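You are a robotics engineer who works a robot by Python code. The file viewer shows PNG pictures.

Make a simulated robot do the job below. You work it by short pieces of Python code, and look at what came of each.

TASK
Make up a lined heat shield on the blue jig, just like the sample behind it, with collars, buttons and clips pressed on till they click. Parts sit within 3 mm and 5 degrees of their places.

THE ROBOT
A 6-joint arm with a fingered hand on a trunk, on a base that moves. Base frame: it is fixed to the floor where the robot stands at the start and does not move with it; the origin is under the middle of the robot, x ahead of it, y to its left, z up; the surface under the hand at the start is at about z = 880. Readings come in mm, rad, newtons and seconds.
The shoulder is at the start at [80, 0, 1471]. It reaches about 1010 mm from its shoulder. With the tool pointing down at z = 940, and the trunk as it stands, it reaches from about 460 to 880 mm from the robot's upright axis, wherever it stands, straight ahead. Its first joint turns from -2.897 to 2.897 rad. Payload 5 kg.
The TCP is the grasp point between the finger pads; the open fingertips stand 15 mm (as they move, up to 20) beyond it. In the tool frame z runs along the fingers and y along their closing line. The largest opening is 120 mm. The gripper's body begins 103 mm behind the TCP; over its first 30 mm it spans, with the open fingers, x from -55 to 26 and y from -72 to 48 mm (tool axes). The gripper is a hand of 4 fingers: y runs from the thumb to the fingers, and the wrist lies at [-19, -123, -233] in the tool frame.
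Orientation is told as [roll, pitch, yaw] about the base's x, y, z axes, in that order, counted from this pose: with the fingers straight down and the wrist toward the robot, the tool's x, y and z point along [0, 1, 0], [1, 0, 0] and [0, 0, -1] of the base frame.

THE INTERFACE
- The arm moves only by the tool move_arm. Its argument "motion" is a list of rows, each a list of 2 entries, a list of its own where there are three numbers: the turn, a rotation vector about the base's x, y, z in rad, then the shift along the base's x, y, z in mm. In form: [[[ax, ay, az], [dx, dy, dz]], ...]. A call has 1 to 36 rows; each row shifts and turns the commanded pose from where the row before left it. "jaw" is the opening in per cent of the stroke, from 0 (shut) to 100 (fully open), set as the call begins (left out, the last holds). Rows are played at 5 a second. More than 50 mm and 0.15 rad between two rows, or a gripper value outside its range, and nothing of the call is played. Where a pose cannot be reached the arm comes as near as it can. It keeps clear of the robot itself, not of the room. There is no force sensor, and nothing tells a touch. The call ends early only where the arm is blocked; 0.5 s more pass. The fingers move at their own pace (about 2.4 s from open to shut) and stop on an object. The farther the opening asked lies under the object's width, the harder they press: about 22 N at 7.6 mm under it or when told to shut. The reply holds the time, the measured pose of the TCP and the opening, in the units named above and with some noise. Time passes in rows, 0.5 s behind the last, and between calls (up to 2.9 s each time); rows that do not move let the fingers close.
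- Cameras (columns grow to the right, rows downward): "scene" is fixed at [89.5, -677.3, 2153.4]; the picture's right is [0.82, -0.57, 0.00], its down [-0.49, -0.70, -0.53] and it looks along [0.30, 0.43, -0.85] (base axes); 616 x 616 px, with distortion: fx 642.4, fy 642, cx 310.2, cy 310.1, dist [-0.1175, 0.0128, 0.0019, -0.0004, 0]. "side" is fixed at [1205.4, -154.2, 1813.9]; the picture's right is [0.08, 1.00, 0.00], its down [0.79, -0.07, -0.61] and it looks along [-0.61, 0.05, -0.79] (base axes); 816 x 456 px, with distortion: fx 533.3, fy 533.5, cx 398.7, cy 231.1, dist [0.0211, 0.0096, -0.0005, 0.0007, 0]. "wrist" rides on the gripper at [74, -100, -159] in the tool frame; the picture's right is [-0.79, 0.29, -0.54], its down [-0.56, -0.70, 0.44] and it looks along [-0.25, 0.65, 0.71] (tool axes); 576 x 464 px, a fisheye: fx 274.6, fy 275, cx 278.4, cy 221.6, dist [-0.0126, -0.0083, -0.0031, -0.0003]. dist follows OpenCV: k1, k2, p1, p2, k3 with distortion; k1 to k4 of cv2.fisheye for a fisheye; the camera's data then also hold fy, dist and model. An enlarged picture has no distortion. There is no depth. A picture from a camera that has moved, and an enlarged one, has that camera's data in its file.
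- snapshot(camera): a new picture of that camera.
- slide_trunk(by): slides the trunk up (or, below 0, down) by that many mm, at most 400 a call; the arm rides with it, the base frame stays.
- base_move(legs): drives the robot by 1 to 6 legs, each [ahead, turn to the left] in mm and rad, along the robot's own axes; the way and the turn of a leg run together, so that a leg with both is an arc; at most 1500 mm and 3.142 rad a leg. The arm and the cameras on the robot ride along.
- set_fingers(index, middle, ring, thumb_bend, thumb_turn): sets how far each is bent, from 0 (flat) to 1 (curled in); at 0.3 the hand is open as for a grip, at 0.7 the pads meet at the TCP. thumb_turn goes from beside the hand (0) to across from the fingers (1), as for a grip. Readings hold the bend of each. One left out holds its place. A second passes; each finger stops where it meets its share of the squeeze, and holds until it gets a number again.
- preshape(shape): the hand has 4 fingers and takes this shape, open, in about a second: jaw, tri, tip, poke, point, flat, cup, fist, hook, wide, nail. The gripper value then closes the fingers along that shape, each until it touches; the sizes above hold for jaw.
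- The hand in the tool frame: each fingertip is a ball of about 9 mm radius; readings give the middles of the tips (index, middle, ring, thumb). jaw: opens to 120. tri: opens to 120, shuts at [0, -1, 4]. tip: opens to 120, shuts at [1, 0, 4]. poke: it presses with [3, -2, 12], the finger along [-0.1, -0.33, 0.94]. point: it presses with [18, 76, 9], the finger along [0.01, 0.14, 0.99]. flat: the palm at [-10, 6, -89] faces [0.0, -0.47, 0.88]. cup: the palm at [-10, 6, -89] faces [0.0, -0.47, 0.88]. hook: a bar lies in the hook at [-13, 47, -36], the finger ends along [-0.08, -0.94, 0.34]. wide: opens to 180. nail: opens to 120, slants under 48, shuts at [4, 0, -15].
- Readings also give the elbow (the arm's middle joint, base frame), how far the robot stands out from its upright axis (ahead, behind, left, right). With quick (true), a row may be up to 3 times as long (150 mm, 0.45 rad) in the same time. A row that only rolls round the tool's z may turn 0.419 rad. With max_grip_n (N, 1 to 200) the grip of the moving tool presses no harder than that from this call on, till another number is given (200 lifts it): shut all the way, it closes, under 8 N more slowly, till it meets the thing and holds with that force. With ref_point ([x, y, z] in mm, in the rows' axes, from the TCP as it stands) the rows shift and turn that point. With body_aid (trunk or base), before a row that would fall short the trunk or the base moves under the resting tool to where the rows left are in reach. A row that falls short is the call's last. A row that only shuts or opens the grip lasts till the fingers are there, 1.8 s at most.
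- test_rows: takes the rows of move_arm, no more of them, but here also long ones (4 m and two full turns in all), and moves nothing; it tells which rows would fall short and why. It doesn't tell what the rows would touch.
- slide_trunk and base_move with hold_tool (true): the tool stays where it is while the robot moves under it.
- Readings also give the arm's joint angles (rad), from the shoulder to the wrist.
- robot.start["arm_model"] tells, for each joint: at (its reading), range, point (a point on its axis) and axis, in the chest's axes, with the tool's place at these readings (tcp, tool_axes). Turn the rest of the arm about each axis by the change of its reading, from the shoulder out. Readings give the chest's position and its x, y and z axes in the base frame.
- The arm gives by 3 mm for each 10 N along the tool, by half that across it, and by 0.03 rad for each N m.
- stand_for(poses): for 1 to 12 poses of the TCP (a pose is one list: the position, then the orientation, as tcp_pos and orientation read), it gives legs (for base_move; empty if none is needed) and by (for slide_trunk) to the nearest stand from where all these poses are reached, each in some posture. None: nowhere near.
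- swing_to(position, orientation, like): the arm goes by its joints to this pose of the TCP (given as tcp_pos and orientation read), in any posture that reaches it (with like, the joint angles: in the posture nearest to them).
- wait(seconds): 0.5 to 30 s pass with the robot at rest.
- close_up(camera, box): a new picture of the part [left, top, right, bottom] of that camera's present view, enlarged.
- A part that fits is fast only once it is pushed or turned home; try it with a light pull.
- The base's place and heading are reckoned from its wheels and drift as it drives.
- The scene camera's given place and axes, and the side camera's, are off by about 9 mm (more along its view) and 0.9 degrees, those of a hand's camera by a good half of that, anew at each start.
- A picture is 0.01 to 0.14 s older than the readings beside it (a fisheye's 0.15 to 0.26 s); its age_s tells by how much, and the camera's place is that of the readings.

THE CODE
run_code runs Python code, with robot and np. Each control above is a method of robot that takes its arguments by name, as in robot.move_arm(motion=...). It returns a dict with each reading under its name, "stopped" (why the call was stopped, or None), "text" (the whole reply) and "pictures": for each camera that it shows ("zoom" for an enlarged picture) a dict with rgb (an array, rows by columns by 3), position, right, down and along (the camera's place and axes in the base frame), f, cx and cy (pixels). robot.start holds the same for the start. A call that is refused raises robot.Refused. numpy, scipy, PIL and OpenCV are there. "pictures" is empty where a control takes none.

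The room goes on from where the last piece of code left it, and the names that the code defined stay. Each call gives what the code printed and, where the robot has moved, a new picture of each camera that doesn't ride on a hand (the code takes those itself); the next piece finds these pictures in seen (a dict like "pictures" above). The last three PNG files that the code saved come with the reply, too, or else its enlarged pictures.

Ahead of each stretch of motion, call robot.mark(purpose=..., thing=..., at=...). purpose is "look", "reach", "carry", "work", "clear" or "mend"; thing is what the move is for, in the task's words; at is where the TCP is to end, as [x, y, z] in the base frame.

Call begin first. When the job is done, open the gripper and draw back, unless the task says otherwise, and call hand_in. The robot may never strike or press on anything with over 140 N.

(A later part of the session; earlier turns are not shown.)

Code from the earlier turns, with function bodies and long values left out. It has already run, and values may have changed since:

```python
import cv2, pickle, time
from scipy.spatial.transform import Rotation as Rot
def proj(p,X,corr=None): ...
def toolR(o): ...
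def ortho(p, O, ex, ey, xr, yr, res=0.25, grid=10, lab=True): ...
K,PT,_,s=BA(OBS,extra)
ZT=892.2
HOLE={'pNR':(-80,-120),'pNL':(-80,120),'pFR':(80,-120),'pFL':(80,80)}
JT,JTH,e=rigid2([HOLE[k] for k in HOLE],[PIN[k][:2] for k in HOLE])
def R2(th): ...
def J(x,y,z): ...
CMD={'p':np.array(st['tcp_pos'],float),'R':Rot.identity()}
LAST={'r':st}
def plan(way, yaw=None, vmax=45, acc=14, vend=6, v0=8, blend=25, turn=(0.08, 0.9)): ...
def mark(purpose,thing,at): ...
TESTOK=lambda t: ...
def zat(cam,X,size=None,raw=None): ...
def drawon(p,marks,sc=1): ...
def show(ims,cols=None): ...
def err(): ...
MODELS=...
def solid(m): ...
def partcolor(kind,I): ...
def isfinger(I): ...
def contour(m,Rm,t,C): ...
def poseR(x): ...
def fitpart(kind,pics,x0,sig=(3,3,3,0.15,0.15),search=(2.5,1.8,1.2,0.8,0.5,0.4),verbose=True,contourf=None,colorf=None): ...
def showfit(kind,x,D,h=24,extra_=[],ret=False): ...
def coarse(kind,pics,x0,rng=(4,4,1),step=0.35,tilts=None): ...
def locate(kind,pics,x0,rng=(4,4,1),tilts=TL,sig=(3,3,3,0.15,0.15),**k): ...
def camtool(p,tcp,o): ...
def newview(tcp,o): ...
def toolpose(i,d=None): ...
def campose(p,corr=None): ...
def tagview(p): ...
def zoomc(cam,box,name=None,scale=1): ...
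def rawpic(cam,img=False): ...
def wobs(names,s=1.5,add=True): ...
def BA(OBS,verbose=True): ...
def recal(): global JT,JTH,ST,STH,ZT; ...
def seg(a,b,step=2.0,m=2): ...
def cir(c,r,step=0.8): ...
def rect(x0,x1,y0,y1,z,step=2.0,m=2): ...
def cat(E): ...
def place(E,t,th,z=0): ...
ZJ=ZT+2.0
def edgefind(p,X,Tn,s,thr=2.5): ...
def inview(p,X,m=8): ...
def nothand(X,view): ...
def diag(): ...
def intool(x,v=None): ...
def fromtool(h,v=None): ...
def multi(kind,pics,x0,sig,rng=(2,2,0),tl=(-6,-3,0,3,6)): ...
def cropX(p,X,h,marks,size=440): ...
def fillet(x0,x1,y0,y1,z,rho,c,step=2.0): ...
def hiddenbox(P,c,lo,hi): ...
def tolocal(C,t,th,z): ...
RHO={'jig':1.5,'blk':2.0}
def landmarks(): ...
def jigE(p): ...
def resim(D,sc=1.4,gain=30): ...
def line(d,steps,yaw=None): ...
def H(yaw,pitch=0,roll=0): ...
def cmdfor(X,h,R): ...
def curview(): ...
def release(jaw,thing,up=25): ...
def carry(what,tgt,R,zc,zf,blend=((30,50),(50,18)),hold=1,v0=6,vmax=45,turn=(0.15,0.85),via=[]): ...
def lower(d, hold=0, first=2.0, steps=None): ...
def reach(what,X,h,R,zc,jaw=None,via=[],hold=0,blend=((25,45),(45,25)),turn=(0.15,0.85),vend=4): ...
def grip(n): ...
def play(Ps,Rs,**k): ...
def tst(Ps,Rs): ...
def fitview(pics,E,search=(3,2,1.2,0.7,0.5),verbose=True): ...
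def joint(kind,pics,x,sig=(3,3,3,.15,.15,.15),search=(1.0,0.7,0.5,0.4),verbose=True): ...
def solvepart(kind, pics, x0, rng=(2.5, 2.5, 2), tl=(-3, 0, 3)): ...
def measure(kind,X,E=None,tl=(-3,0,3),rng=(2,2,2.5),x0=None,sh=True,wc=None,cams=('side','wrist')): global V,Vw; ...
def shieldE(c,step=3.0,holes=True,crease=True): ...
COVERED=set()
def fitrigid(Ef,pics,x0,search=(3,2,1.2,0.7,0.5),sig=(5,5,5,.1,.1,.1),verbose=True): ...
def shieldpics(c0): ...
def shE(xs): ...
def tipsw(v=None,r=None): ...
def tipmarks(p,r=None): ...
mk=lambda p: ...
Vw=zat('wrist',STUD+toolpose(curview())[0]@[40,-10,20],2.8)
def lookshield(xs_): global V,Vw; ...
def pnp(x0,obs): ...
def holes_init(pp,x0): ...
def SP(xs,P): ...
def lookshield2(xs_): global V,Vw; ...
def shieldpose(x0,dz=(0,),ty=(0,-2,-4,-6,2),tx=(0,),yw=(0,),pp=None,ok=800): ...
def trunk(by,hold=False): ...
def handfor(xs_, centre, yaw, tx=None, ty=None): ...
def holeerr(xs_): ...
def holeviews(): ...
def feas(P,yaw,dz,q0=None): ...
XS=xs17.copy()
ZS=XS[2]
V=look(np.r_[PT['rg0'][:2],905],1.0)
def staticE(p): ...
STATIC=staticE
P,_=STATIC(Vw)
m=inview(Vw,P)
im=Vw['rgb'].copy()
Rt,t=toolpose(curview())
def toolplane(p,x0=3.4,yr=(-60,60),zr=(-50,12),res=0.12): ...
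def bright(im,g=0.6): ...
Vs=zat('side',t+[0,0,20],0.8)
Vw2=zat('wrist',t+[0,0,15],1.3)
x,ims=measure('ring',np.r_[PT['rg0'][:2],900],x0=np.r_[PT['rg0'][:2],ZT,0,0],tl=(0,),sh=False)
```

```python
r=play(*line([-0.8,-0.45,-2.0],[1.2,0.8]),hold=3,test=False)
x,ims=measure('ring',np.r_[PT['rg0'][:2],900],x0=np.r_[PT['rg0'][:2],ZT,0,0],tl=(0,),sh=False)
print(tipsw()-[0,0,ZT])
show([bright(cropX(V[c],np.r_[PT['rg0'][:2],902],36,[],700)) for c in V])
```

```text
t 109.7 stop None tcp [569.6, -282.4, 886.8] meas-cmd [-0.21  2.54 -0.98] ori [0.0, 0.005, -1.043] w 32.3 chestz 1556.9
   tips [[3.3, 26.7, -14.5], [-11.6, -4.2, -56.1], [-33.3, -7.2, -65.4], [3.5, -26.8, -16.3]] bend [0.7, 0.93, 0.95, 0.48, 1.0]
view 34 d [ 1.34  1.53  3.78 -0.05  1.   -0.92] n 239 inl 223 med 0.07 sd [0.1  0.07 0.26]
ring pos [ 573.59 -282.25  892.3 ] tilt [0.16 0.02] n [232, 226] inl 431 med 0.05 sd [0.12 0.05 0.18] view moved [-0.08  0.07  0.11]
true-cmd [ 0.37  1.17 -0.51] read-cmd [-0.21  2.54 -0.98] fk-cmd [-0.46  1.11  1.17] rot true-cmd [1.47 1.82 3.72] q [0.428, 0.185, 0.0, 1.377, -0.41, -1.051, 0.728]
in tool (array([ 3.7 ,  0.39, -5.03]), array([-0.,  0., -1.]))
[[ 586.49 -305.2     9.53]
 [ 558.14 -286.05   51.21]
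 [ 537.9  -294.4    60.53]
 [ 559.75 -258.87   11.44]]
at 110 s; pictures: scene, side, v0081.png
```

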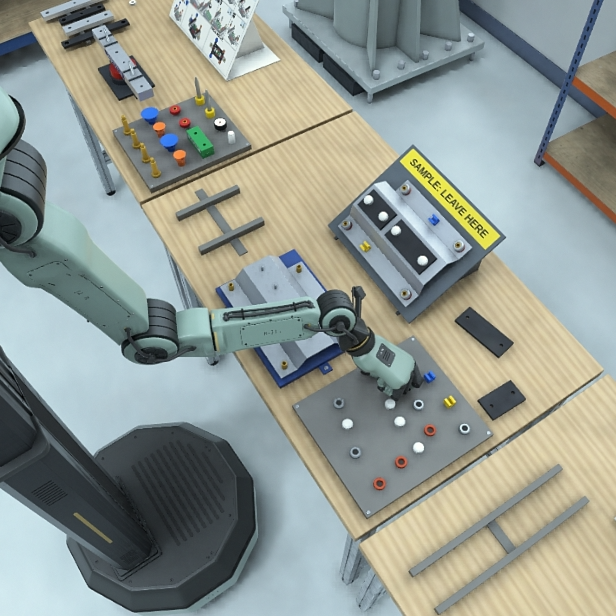

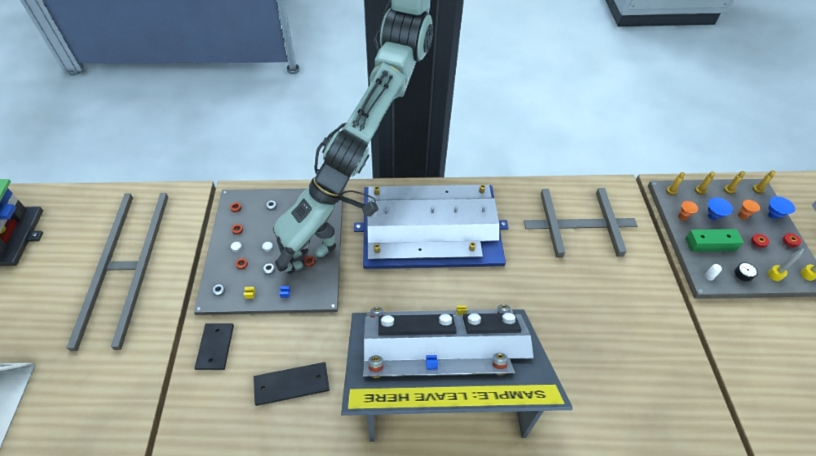

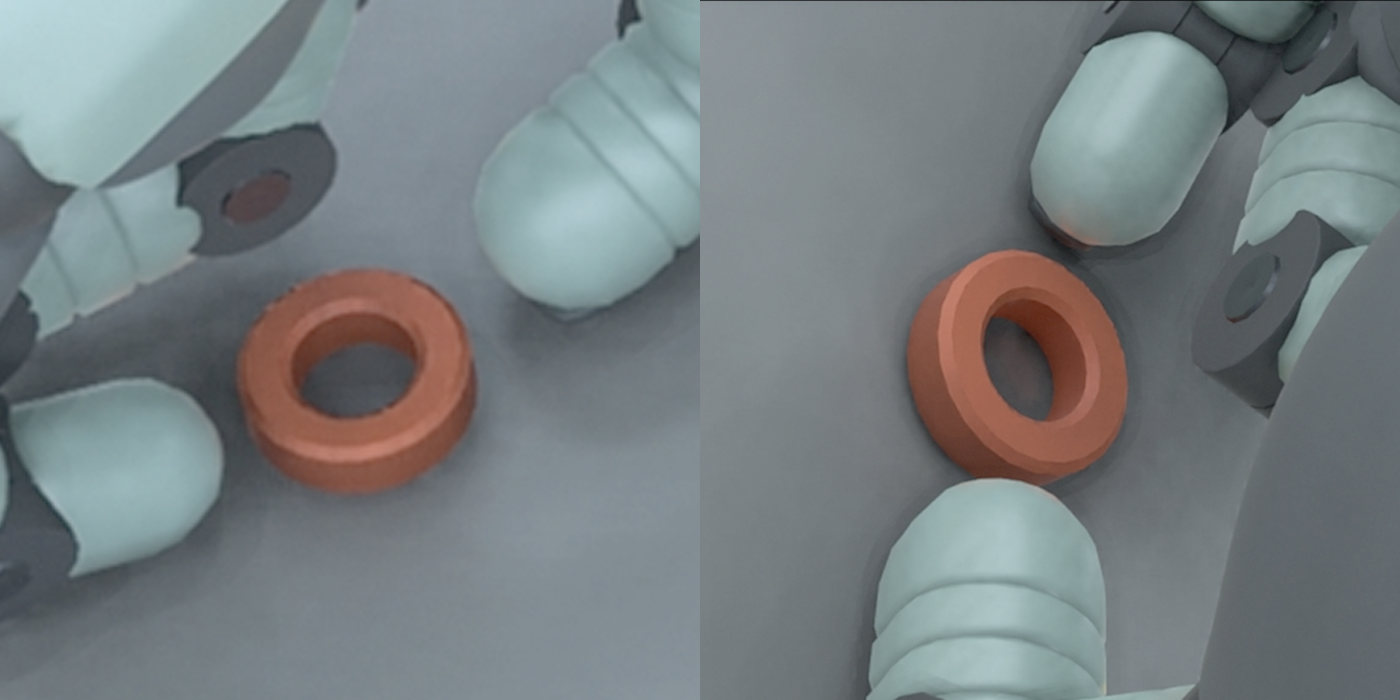

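```python
r=grip(5)
x,ims=measure('ring',np.r_[PT['rg0'][:2],900],x0=np.r_[PT['rg0'][:2],ZT,0,0],tl=(-3,0,3),sh=False)
print(tipsw()-[0,0,ZT])
show([bright(cropX(V[c],np.r_[PT['rg0'][:2],902],30,[],600)) for c in V]+ims,2)
```

```text
t 111.2 stop None tcp [570.1, -283.0, 888.3] meas-cmd [0.29 1.94 0.52] ori [0.002, 0.005, -1.043] w 16.3 chestz 1556.9
   tips [[3.8, 15.2, -13.6], [-12.0, -4.5, -61.7], [-33.4, -7.9, -71.0], [3.2, -20.0, -18.0]] bend [0.73, 0.96, 0.98, 0.48, 1.0]
view 35 d [ 1.52  1.26  3.78  0.15  0.81 -0.15] n 246 inl 226 med 0.06 sd [0.09 0.07 0.26]
ring pos [ 572.46 -280.    892.14] tilt [-0.03  0.02] n [161, 186] inl 327 med 0.04 sd [0.12 0.06 0.18] view moved [ 0.01  0.05 -0.03]
true-cmd [0.66 0.95 0.13] read-cmd [0.29 1.94 0.52] fk-cmd [-0.09  1.35  1.84] rot true-cmd [1.51 1.14 3.78] q [0.428, 0.185, 0.0, 1.379, -0.408, -1.052, 0.726]
in tool (array([ 3.73, -2.44, -4.23]), array([ 0., -0., -1.]))
[[ 581.41 -295.22    9.3 ]
 [ 557.9  -286.22   57.44]
 [ 537.71 -294.07   66.75]
 [ 563.18 -265.11   13.76]]
at 111 s; pictures: scene, side, v0082.png
```

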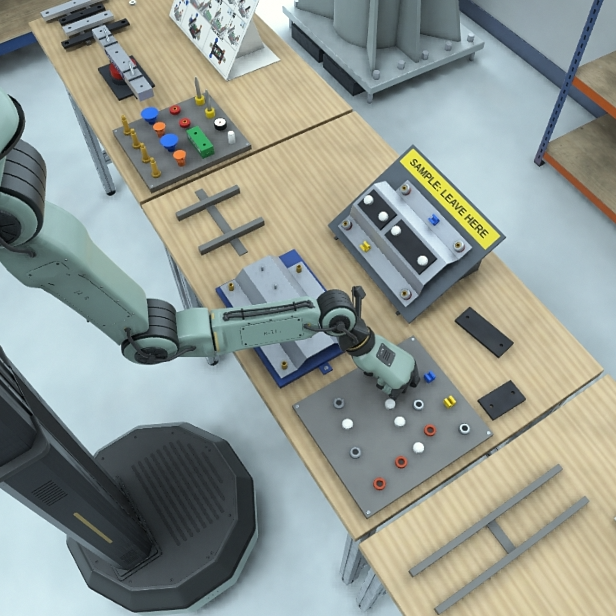

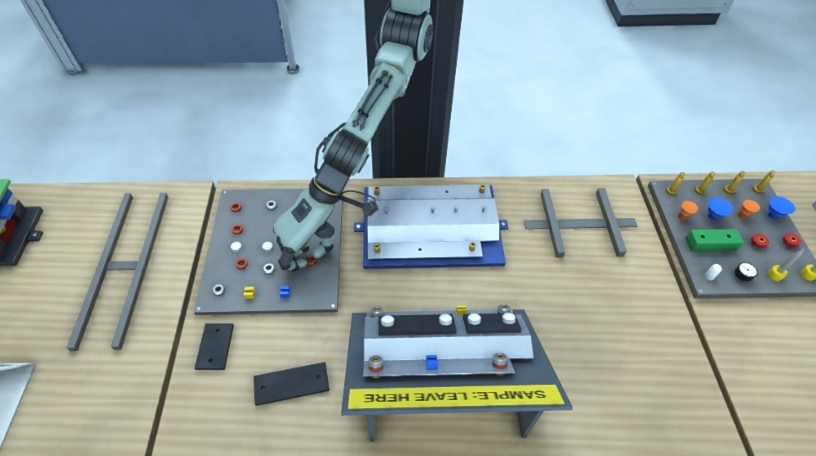

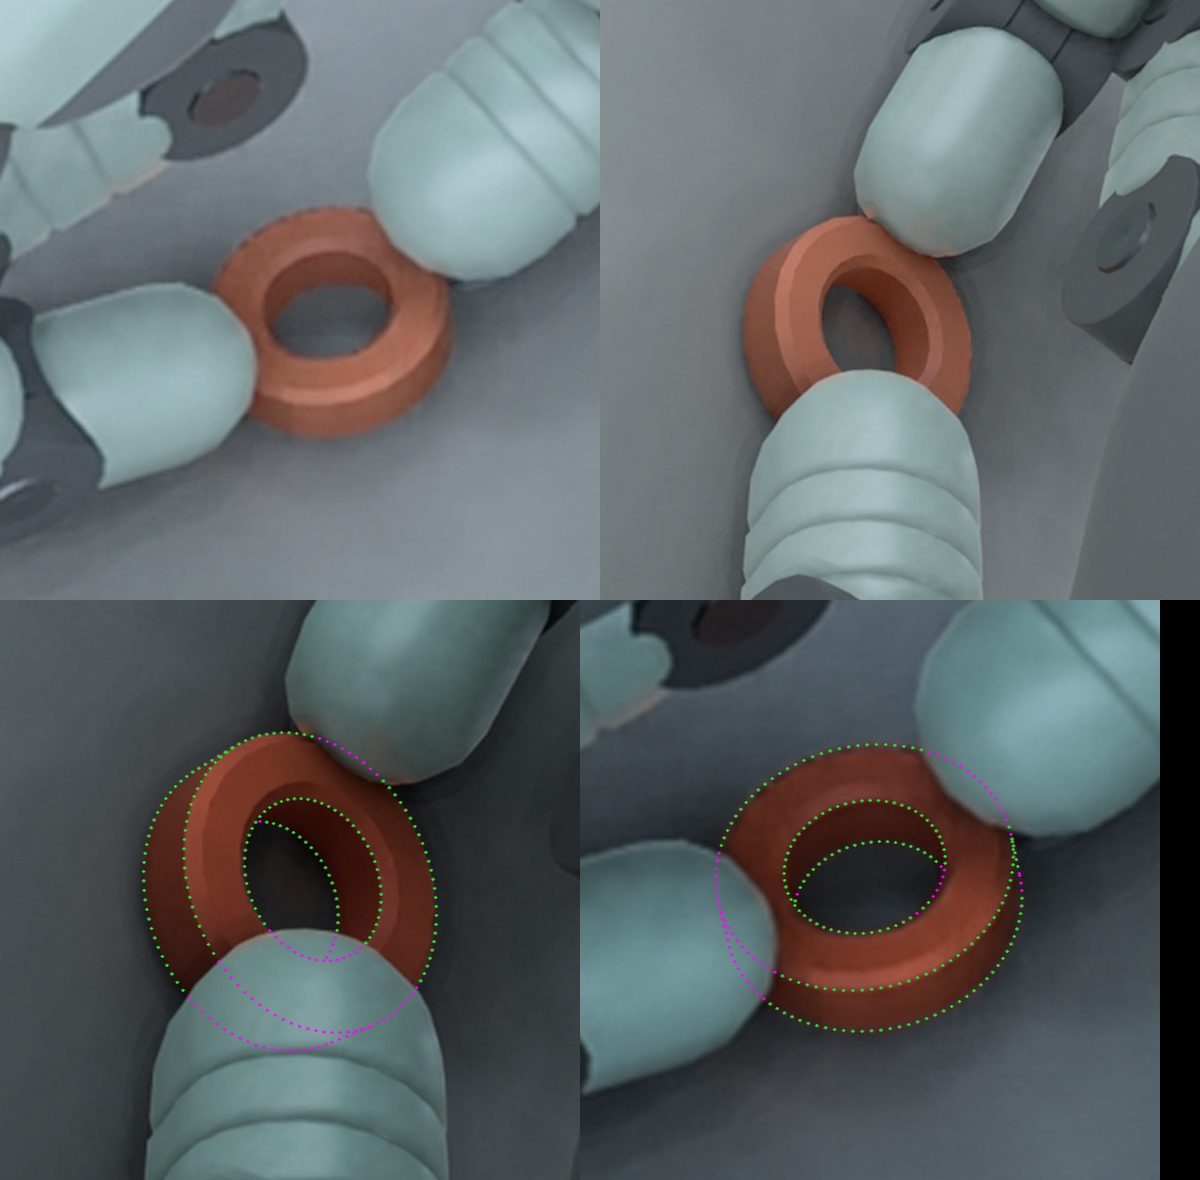

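```python
mark('carry','red ring',cmdfor(J(*HOLE['pFR'],ZS),[3.7,-2.4,-4.2],CMD['R']))
HELD=intool(x)
r=play(*line([0,0,22],[3,6,8,5]),hold=2,test=False)
x,ims=measure('ring',np.r_[x[:2],922],tl=(-8,-4,0,4,8),sh=False)
print(tipsw()-[0,0,x[2]])
show([bright(cropX(V[c],x[:3]+[0,0,8],30,[],600)) for c in V]+ims,2)
```

```text
t 112.6 stop None tcp [570.3, -281.9, 909.9] meas-cmd [0.49 3.04 0.12] ori [0.0, 0.005, -1.043] w 14.8 chestz 1556.9
   tips [[4.5, 15.0, -14.4], [-12.1, -3.1, -66.4], [-32.8, -5.9, -76.0], [3.2, -20.0, -18.0]] bend [0.73, 0.99, 1.0, 0.48, 1.0]
view 36 d [ 0.19  0.95  3.35  0.06  1.84 -0.52] n 326 inl 278 med 0.08 sd [0.1  0.05 0.22]
ring pos [ 572.97 -278.74  912.59] tilt [-1.55 -1.21] n [159, 195] inl 348 med 0.05 sd [0.13 0.06 0.19] view moved [ 0.02  0.05 -0.07]
true-cmd [ 0.59  1.99 -0.29] read-cmd [0.49 3.04 0.12] fk-cmd [-0.08  2.16  1.32] rot true-cmd [0.05 0.83 3.4 ] q [0.426, 0.18, 0.0, 1.449, -0.396, -1.114, 0.7]
in tool (array([ 4.34, -2.34, -3.1 ]), array([-0.01, -0.03, -1.  ]))
[[ 581.84 -293.65   11.3 ]
 [ 558.43 -286.36   63.32]
 [ 539.14 -294.35   72.93]
 [ 563.12 -264.05   14.91]]
at 113 s; pictures: scene, side, v0083.png
```

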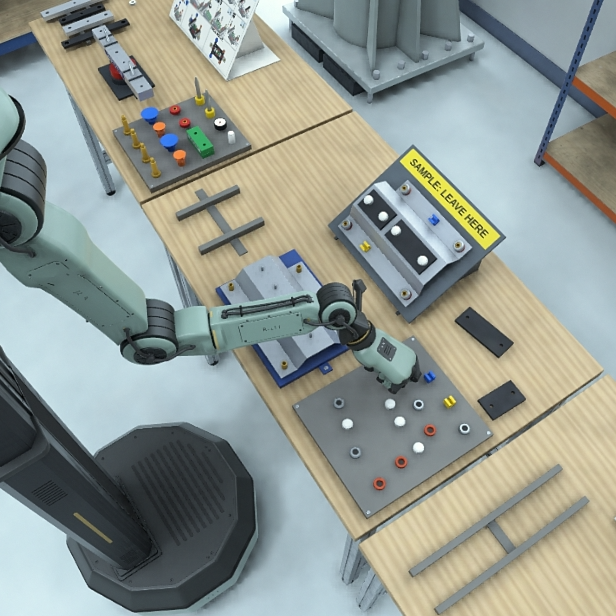

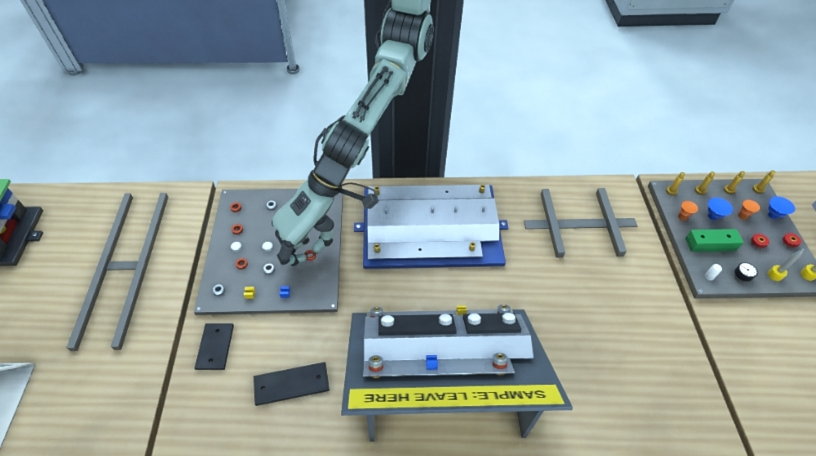

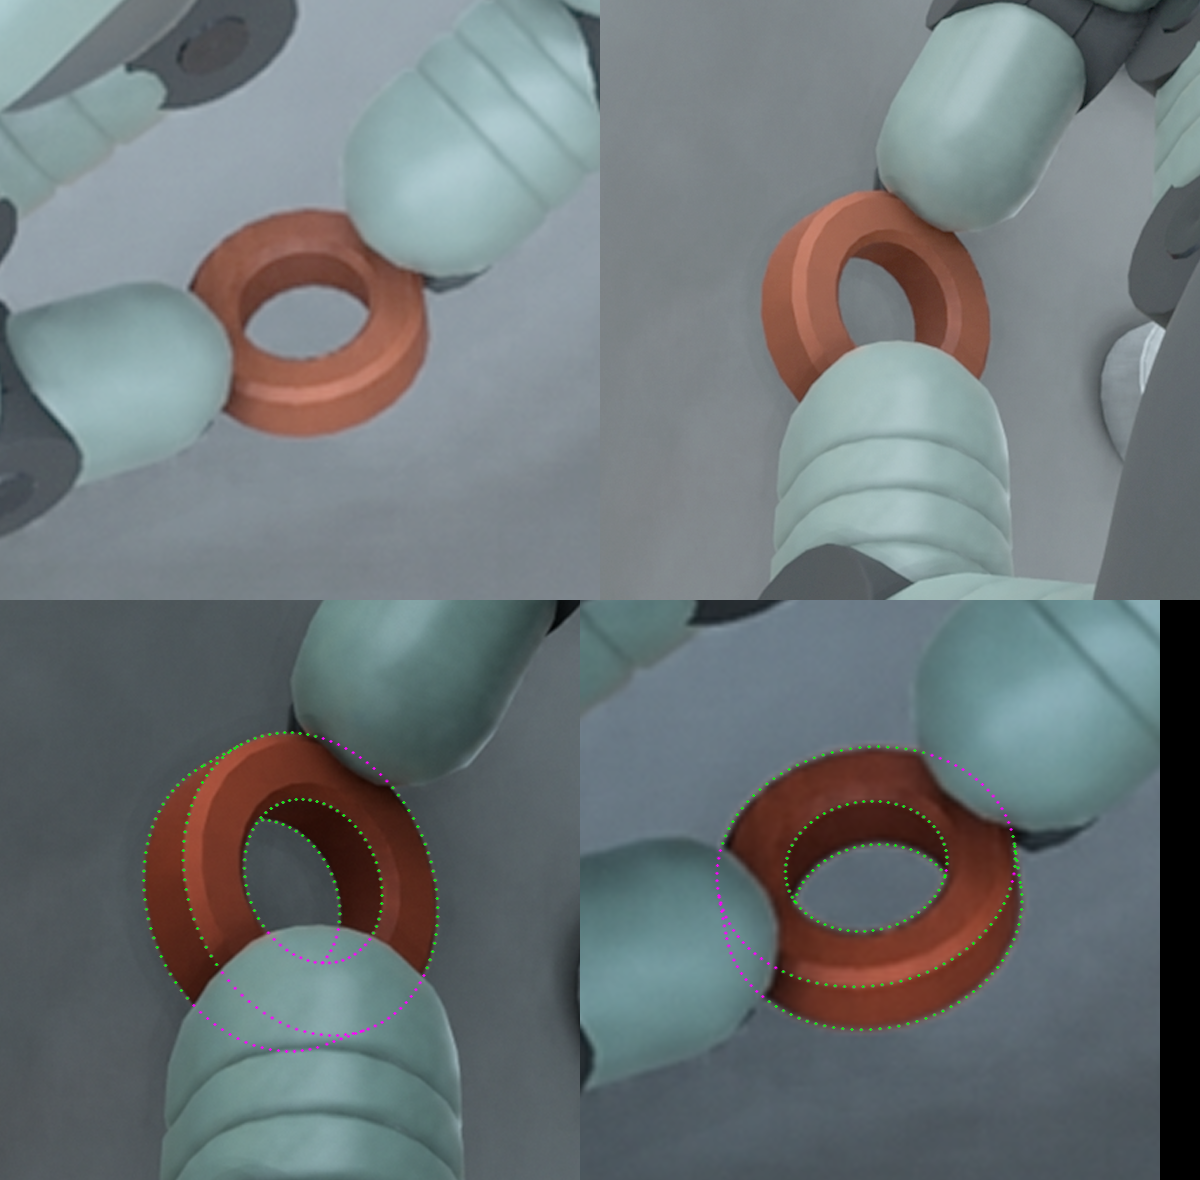

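```python
HELD=intool(x);xring=x.copy()
MODELS['tube']={'poly':MODELS['sleeve']['poly'],'c':[(5.9,28),(5.1,29),(3.5,28.4)],'l':[(5.9,15,27)]}
_pc=partcolor
def partcolor(kind,I): return _pc({'tube':'sleeve'}.get(kind,kind),I)
SL={};ims=[]
for k in HOLE:
    X=J(*HOLE[k],ZJ);pp=[zat(c,X+[0,0,20]) for c in('scene','side')]
    xx,D=fitpart('tube',pp,np.r_[X,0,0],sig=(1,1,0.2,0.004,0.004),search=(1.0,0.7,0.5,0.4))
    SL[k]=xx[:3]+poseR(xx)@[0,0,29];print(k,SL[k],SL[k]-J(*HOLE[k],ZJ+29));ims+=[cv2.resize(i,(420,420)) for i in showfit('tube',xx,D,h=14,ret=True)]
show(ims,4)
```

```text
tube pos [ 405.07 -130.91  894.3 ] tilt deg [0.03 0.04] n [125, 114] inl 197 med 0.08 sd [0.11 0.11 0.06] [0.22 0.22]
pNR [ 405.09 -130.92  923.3 ] [ 0.29 -0.14  0.12]
tube pos [418.14 108.97 894.36] tilt deg [0.06 0.03] n [138, 119] inl 213 med 0.05 sd [0.1  0.11 0.06] [0.21 0.2 ]
pNL [418.16 108.94 923.36] [-0.04  0.1   0.18]
tube pos [ 564.53 -140.02  894.19] tilt deg [-0.01  0.08] n [0, 128] inl 111 med 0.08 sd [0.18 0.11 0.2 ] [0.22 0.22]
pFR [ 564.57 -140.02  923.19] [ 0.02 -0.3   0.01]
tube pos [575.81  59.87 894.33] tilt deg [0.09 0.05] n [141, 125] inl 237 med 0.08 sd [0.1  0.11 0.06] [0.21 0.2 ]
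pFL [575.83  59.82 923.33] [ 0.12 -0.15  0.15]
at 113 s; pictures: v0084.png
```

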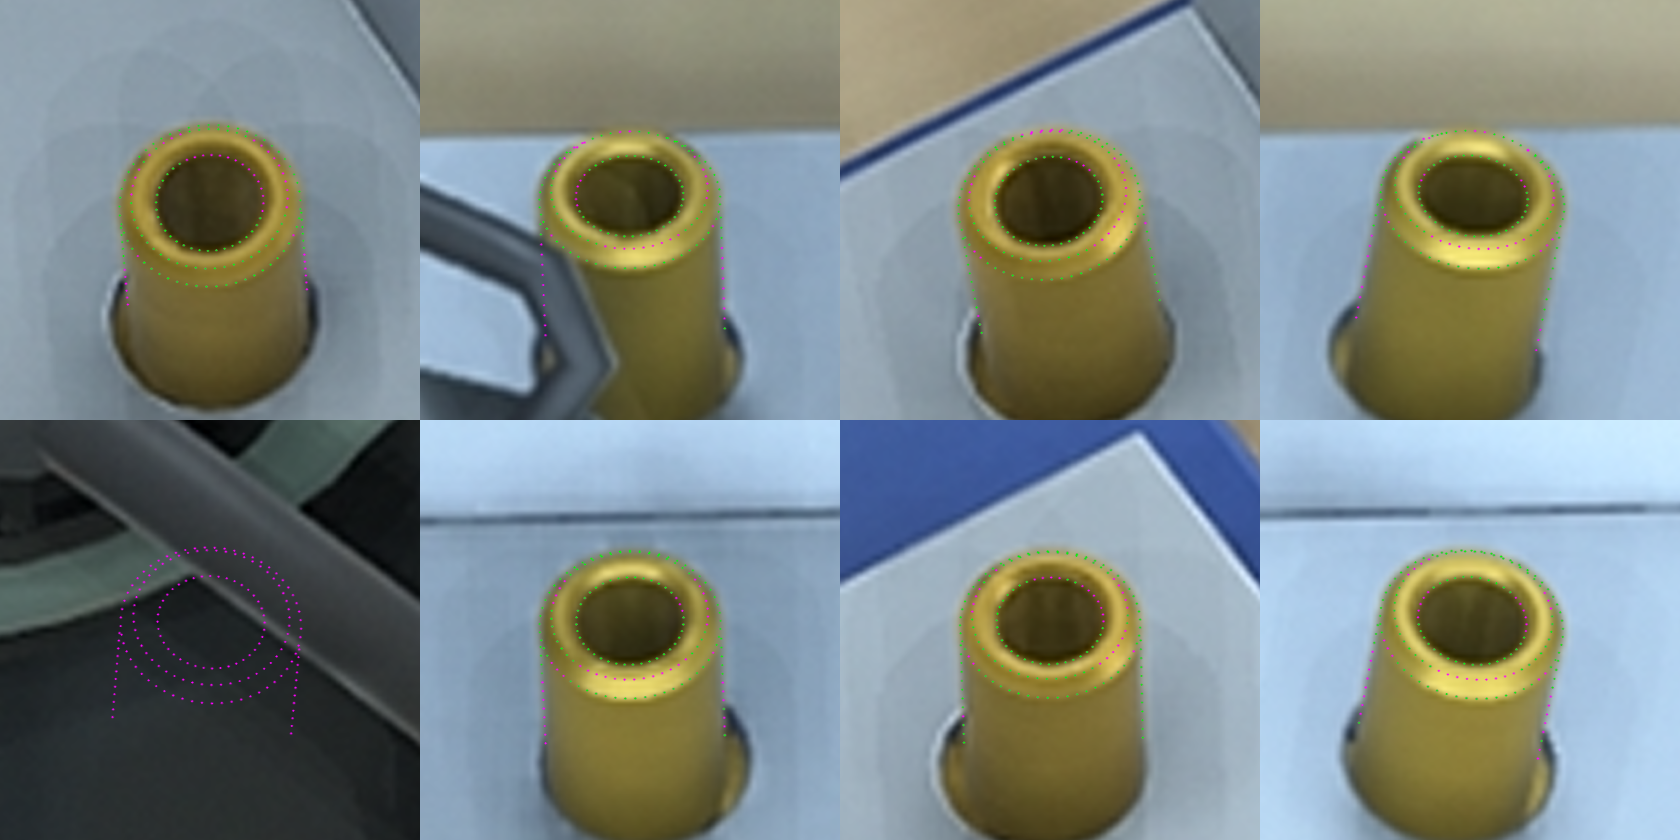

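```python
def leveled(yaw,h=None,maxdeg=8):
    # hand orientation with this heading in which the held part's axis is upright
    R=H(yaw);n=R.as_matrix()@toolR([0,0,0])@(h or HELD)[1];ax=np.cross(n,[0,0,1.]);a=np.arcsin(np.linalg.norm(ax))
    return Rot.from_rotvec(ax/np.linalg.norm(ax)*min(a,np.radians(maxdeg)))*R
R=leveled(-65);print(R.as_euler('xyz',degrees=True))
k='pFR'
r=carry('red ring',SL[k]+[0,0,5],R,950,ZS,blend=((25,40),(40,16)),hold=3)
x,ims=measure('ring',SL[k]+[0,0,10],sh=False)
print('err',x[:3]-SL[k])
show([bright(cropX(V[c],x[:3]+[0,0,0],36,[],580)) for c in V]+ims,2)
```

```text
[ -0.31   1.98 -65.01]
t 115.1 stop None tcp [562.6, -143.7, 923.8] meas-cmd [ 1.54  0.28 -0.94] ori [-0.005, 0.035, -1.132] w 14.7 chestz 1556.9
   tips [[4.5, 15.0, -14.4], [-12.1, -3.1, -66.4], [-32.8, -5.9, -76.0], [3.2, -20.0, -18.0]] bend [0.73, 0.99, 1.0, 0.48, 1.0]
view 37 d [-2.19  0.03  2.18 -0.27 -0.07 -0.96] n 485 inl 394 med 0.12 sd [0.06 0.15 0.12]
ring pos [ 564.44 -140.27  926.34] tilt [-0.28  0.25] n [159, 179] inl 316 med 0.05 sd [0.12 0.05 0.17] view moved [ 0.15  0.26 -0.13]
true-cmd [ 0.39  0.29 -0.79] read-cmd [ 1.54  0.28 -0.94] fk-cmd [0.44 0.52 0.61] rot true-cmd [-2.64  0.41  2.09] q [0.113, 0.096, 0.0, 1.609, -0.522, -1.384, 1.028]
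in tool (array([ 4.15, -1.91, -2.36]), array([-0.  , -0.03, -1.  ]))
err [-0.13 -0.26  3.15]
at 115 s; pictures: scene, side, v0085.png
```

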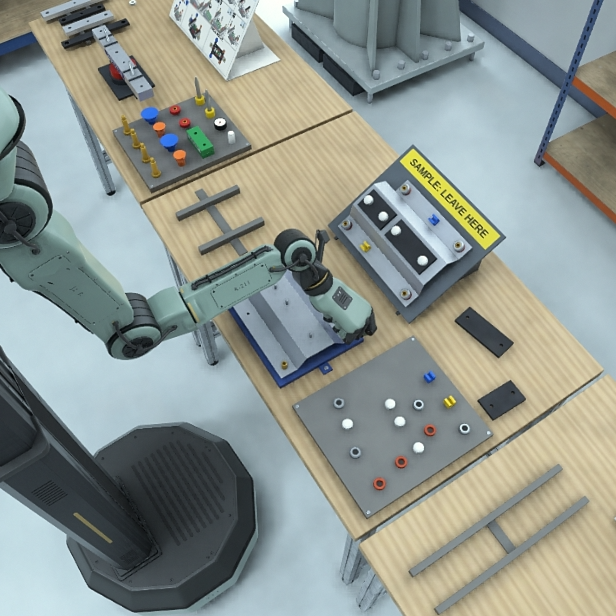

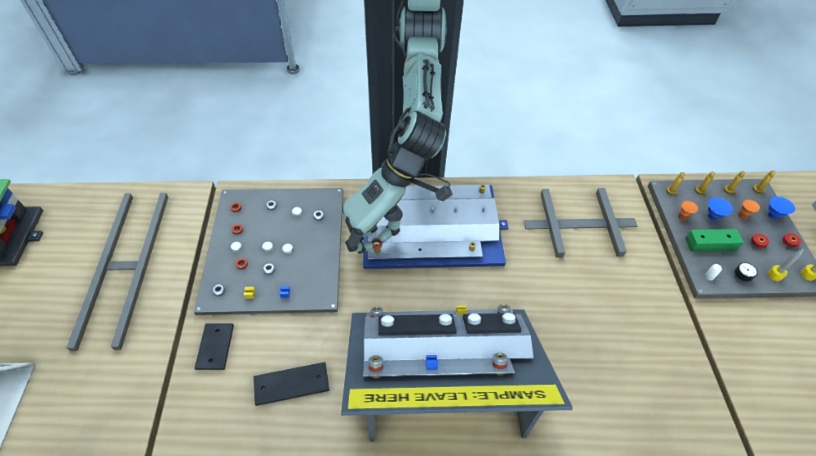

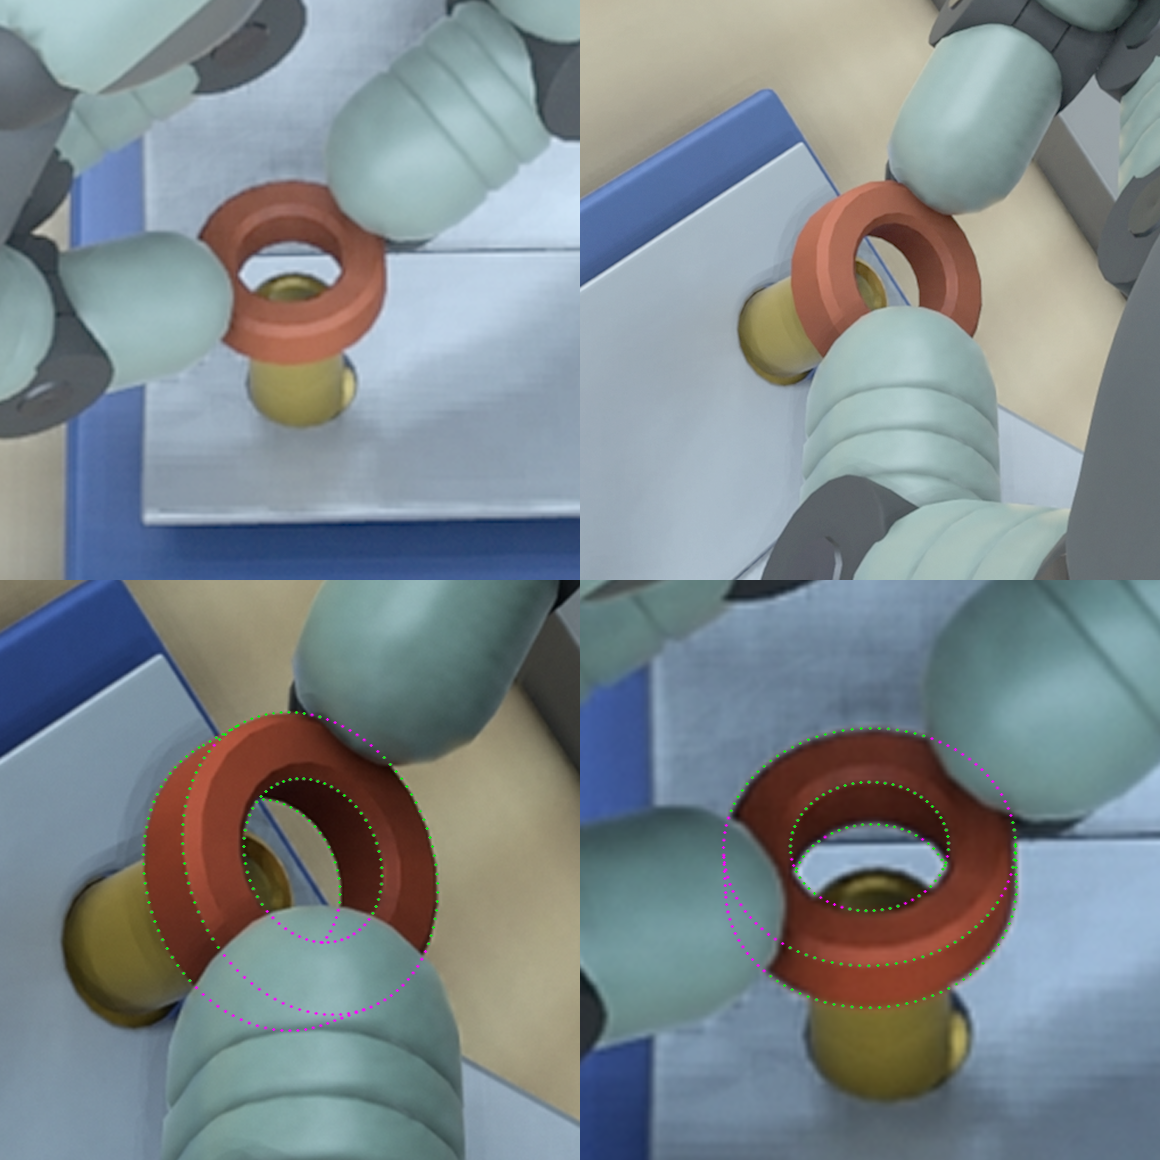

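```python
HELD=intool(x);e=x[:3]-SL[k]
r=lower([-e[0],-e[1],-8],hold=2,steps=[2,3,3])
x,ims=measure('ring',SL[k]+[0,0,2],sh=False)
print('err',x[:3]-SL[k])
show(ims)
```

```text
t 116.3 stop None tcp [562.4, -143.0, 916.2] meas-cmd [ 1.22  0.73 -0.54] ori [-0.005, 0.035, -1.132] w 14.6 chestz 1556.9
   tips [[4.5, 15.0, -14.4], [-12.1, -3.1, -66.4], [-32.8, -5.9, -76.0], [2.7, -20.1, -16.5]] bend [0.73, 0.99, 1.0, 0.48, 1.0]
view 38 d [-1.2   2.6   2.52  0.73  0.34  0.58] n 463 inl 362 med 0.14 sd [0.06 0.15 0.13]
ring pos [ 565.02 -139.86  919.46] tilt [-2.65  5.78] n [156, 181] inl 307 med 0.05 sd [0.12 0.06 0.17] view moved [ 0.16  0.26 -0.16]
true-cmd [1.39 0.7  0.72] read-cmd [ 1.22  0.73 -0.54] fk-cmd [0.91 0.47 1.2 ] rot true-cmd [-1.65  2.75  2.43] q [0.112, 0.098, 0.0, 1.585, -0.525, -1.367, 1.042]
in tool (array([ 3.54, -1.89, -1.97]), array([ 0.1 , -0.03, -0.99]))
err [ 0.45  0.15 -3.73]
at 116 s; pictures: scene, side, v0086.png
```

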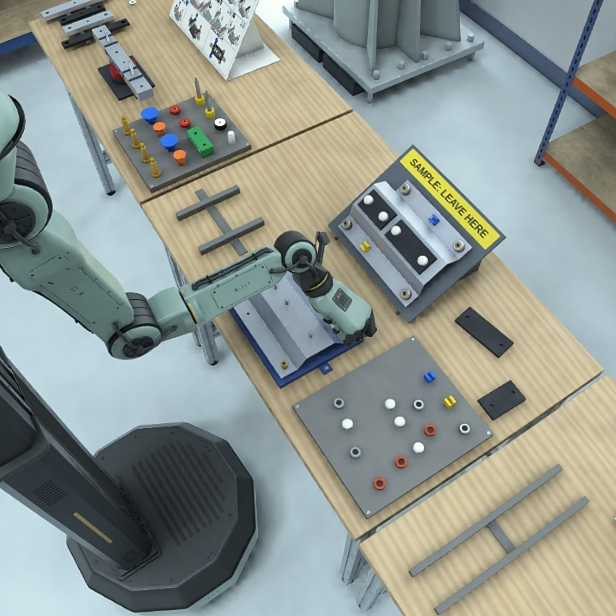

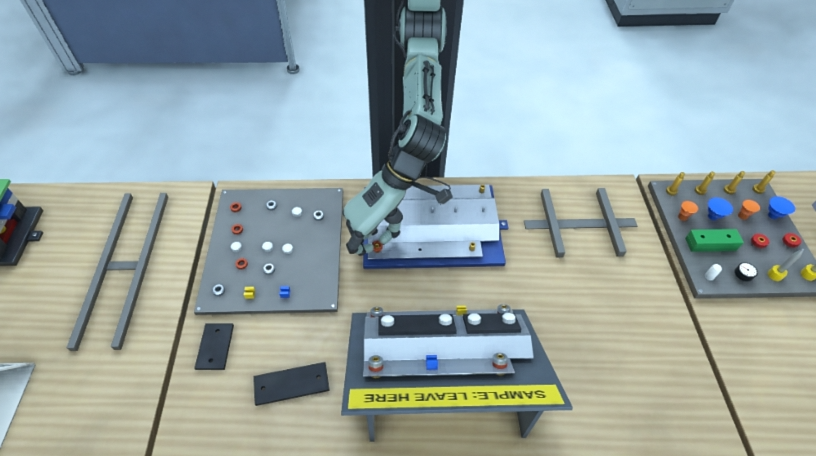

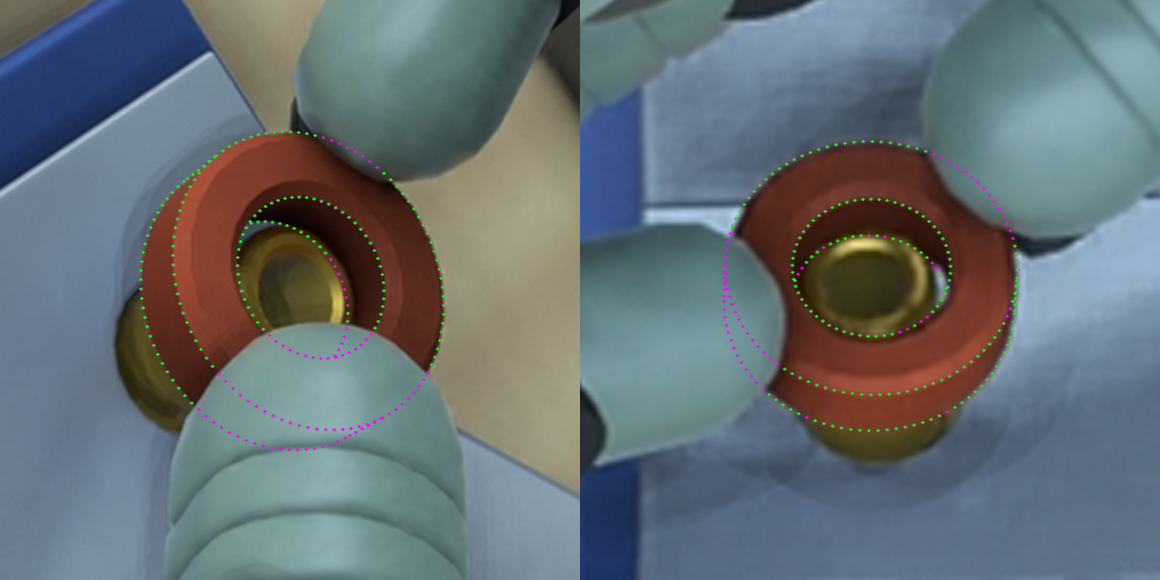

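```python
HELD=intool(x)
r=lower([-1.0,-0.4,-12.3],hold=2,steps=[2,3.5,4,2.8])
x,ims=measure('ring',SL[k]+[0,0,-8],sh=False,tl=(-5,0,5))
print('err',x[:3]-SL[k],'z',x[2]-ZS)
show(ims)
```

```text
t 117.6 stop None tcp [560.9, -143.8, 904.7] meas-cmd [0.72 0.33 0.26] ori [-0.005, 0.035, -1.132] w 14.5 chestz 1556.9
   tips [[4.5, 15.0, -14.4], [-12.1, -3.1, -66.4], [-32.8, -5.9, -76.0], [2.7, -20.1, -16.5]] bend [0.73, 0.99, 1.0, 0.48, 1.0]
view 39 d [-3.16  1.71  1.95  0.05 -0.12 -0.17] n 416 inl 329 med 0.09 sd [0.05 0.18 0.23]
ring pos [ 563.59 -140.03  906.98] tilt [-1.99  4.56] n [105, 134] inl 215 med 0.07 sd [0.13 0.08 0.2 ] view moved [ 0.02  0.15 -0.01]
true-cmd [0.57 0.13 0.12] read-cmd [0.72 0.33 0.26] fk-cmd [0.54 0.54 1.74] rot true-cmd [-3.23  1.57  1.86] q [0.113, 0.094, 0.0, 1.555, -0.529, -1.335, 1.058]
in tool (array([ 4.23, -2.47, -2.38]), array([ 0.08, -0.03, -1.  ]))
err [ -0.98  -0.02 -16.21] z 0.900896185174247
at 118 s; pictures: scene, side, v0087.png
```

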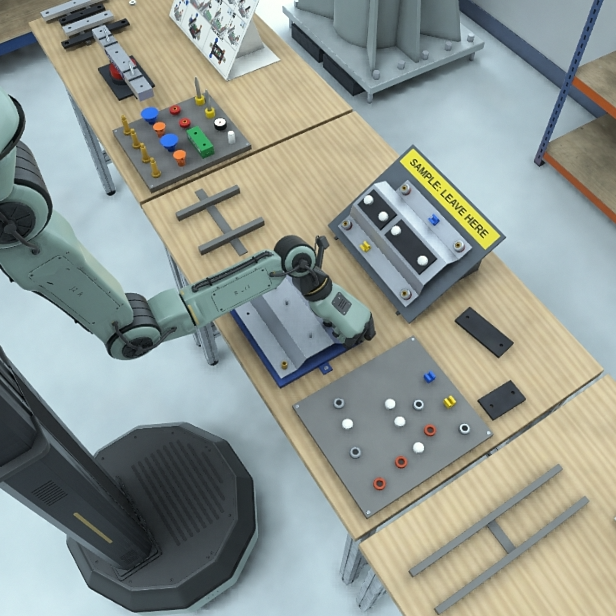

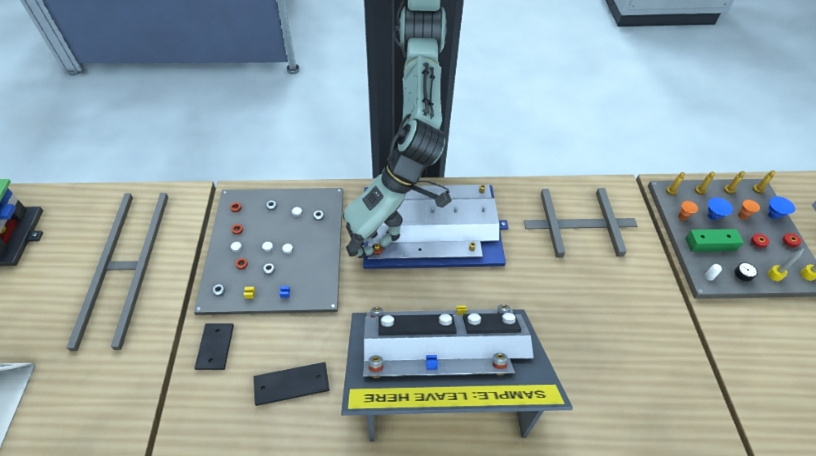

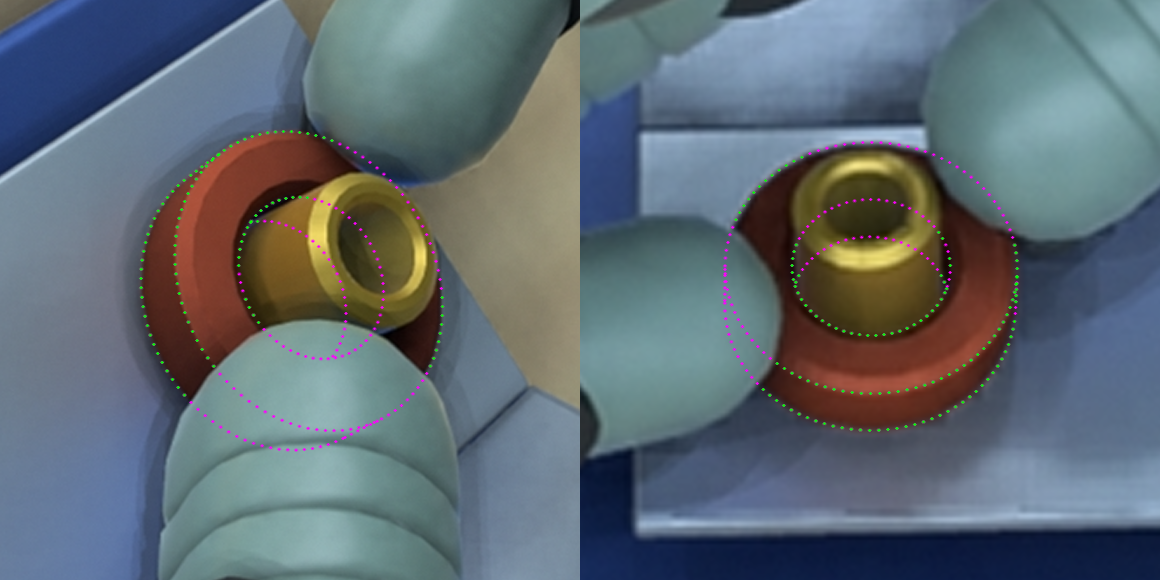

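```python
COVERED.add('pFR')
HO=np.array([3.5,0.0,-15.4])   # middle of the open nail pinch
def away(thing,nxt,X,h,R,zc,jaw,via=[],hold=3,up=None,turn=(0.2,0.85),bl=((22,45),(45,22))):
    # let go, draw back upward and flow on to the next thing
    p0=CMD['p'].copy();T=cmdfor(X,h,R)
    Ps,Rs=plan([[p0[0],p0[1],zc]]+via+[[T[0],T[1],zc],T],R,blend=[bl[0]]+[(80,80)]*len(via)+[bl[1]],v0=6,acc=12,vend=4,turn=turn)
    t=tst(Ps,Rs);assert TESTOK(t),t
    mark('clear',thing,p0+[0,0,25]);play([],[],jaw=jaw,hold=1,quiet=True)
    mark('reach',nxt,T-[0,0,7]);return play(Ps,Rs,hold=hold,quiet=True)
def hoverfit(kind,name,zb=None):
    zb=ZT if zb is None else zb
    x,ims=measure(kind,np.r_[PT[name][:2],zb+8],x0=np.r_[PT[name][:2],zb,0,0],tl=(0,),rng=(1.5,1.5,1),sh=False)
    Rt,t=toolpose(curview());c=t+Rt@HO;print('pinch - part',c-np.r_[x[:2],zb],'tips',LAST['r']['fingertips'][0],LAST['r']['fingertips'][3]);return x,c,ims
R=H(-60,1.5)
r=away('red ring','red ring',np.r_[PT['rg1'][:2],ZT+10.4+7],HO,R,945,27)
x,c,ims=hoverfit('ring','rg1')
Xp=SL['pFR'];show(ims+[cropX(zat(cam,Xp),Xp-[0,0,8],24,[],580) for cam in('side',)])
```

```text
view 40 d [ 1.95  0.65 -1.73  0.33  0.54 -0.54] n 85 inl 75 med 0.06 sd [0.51 1.12 0.93]
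ring pos [ 568.81 -422.83  891.64] tilt [-0.13 -0.03] n [213, 240] inl 425 med 0.04 sd [0.21 0.11 0.31] view moved [-0.3   0.86  0.44]
true-cmd [0.54 1.5  0.19] read-cmd [ 1.15  1.69 -0.69] fk-cmd [0.53 2.48 0.54] rot true-cmd [ 0.88 -0.37 -2.28] q [0.675, 0.396, 0.0, 1.096, -0.269, -0.927, 0.471]
in tool (array([2.15, 1.58, 2.4 ]), array([ 0.  , -0.03, -1.  ]))
pinch - part [ 0.61  1.62 17.3 ] tips [3.0, 24.6, -14.0] [2.7, -26.3, -15.7]
at 122 s; pictures: scene, side, v0088.png
```

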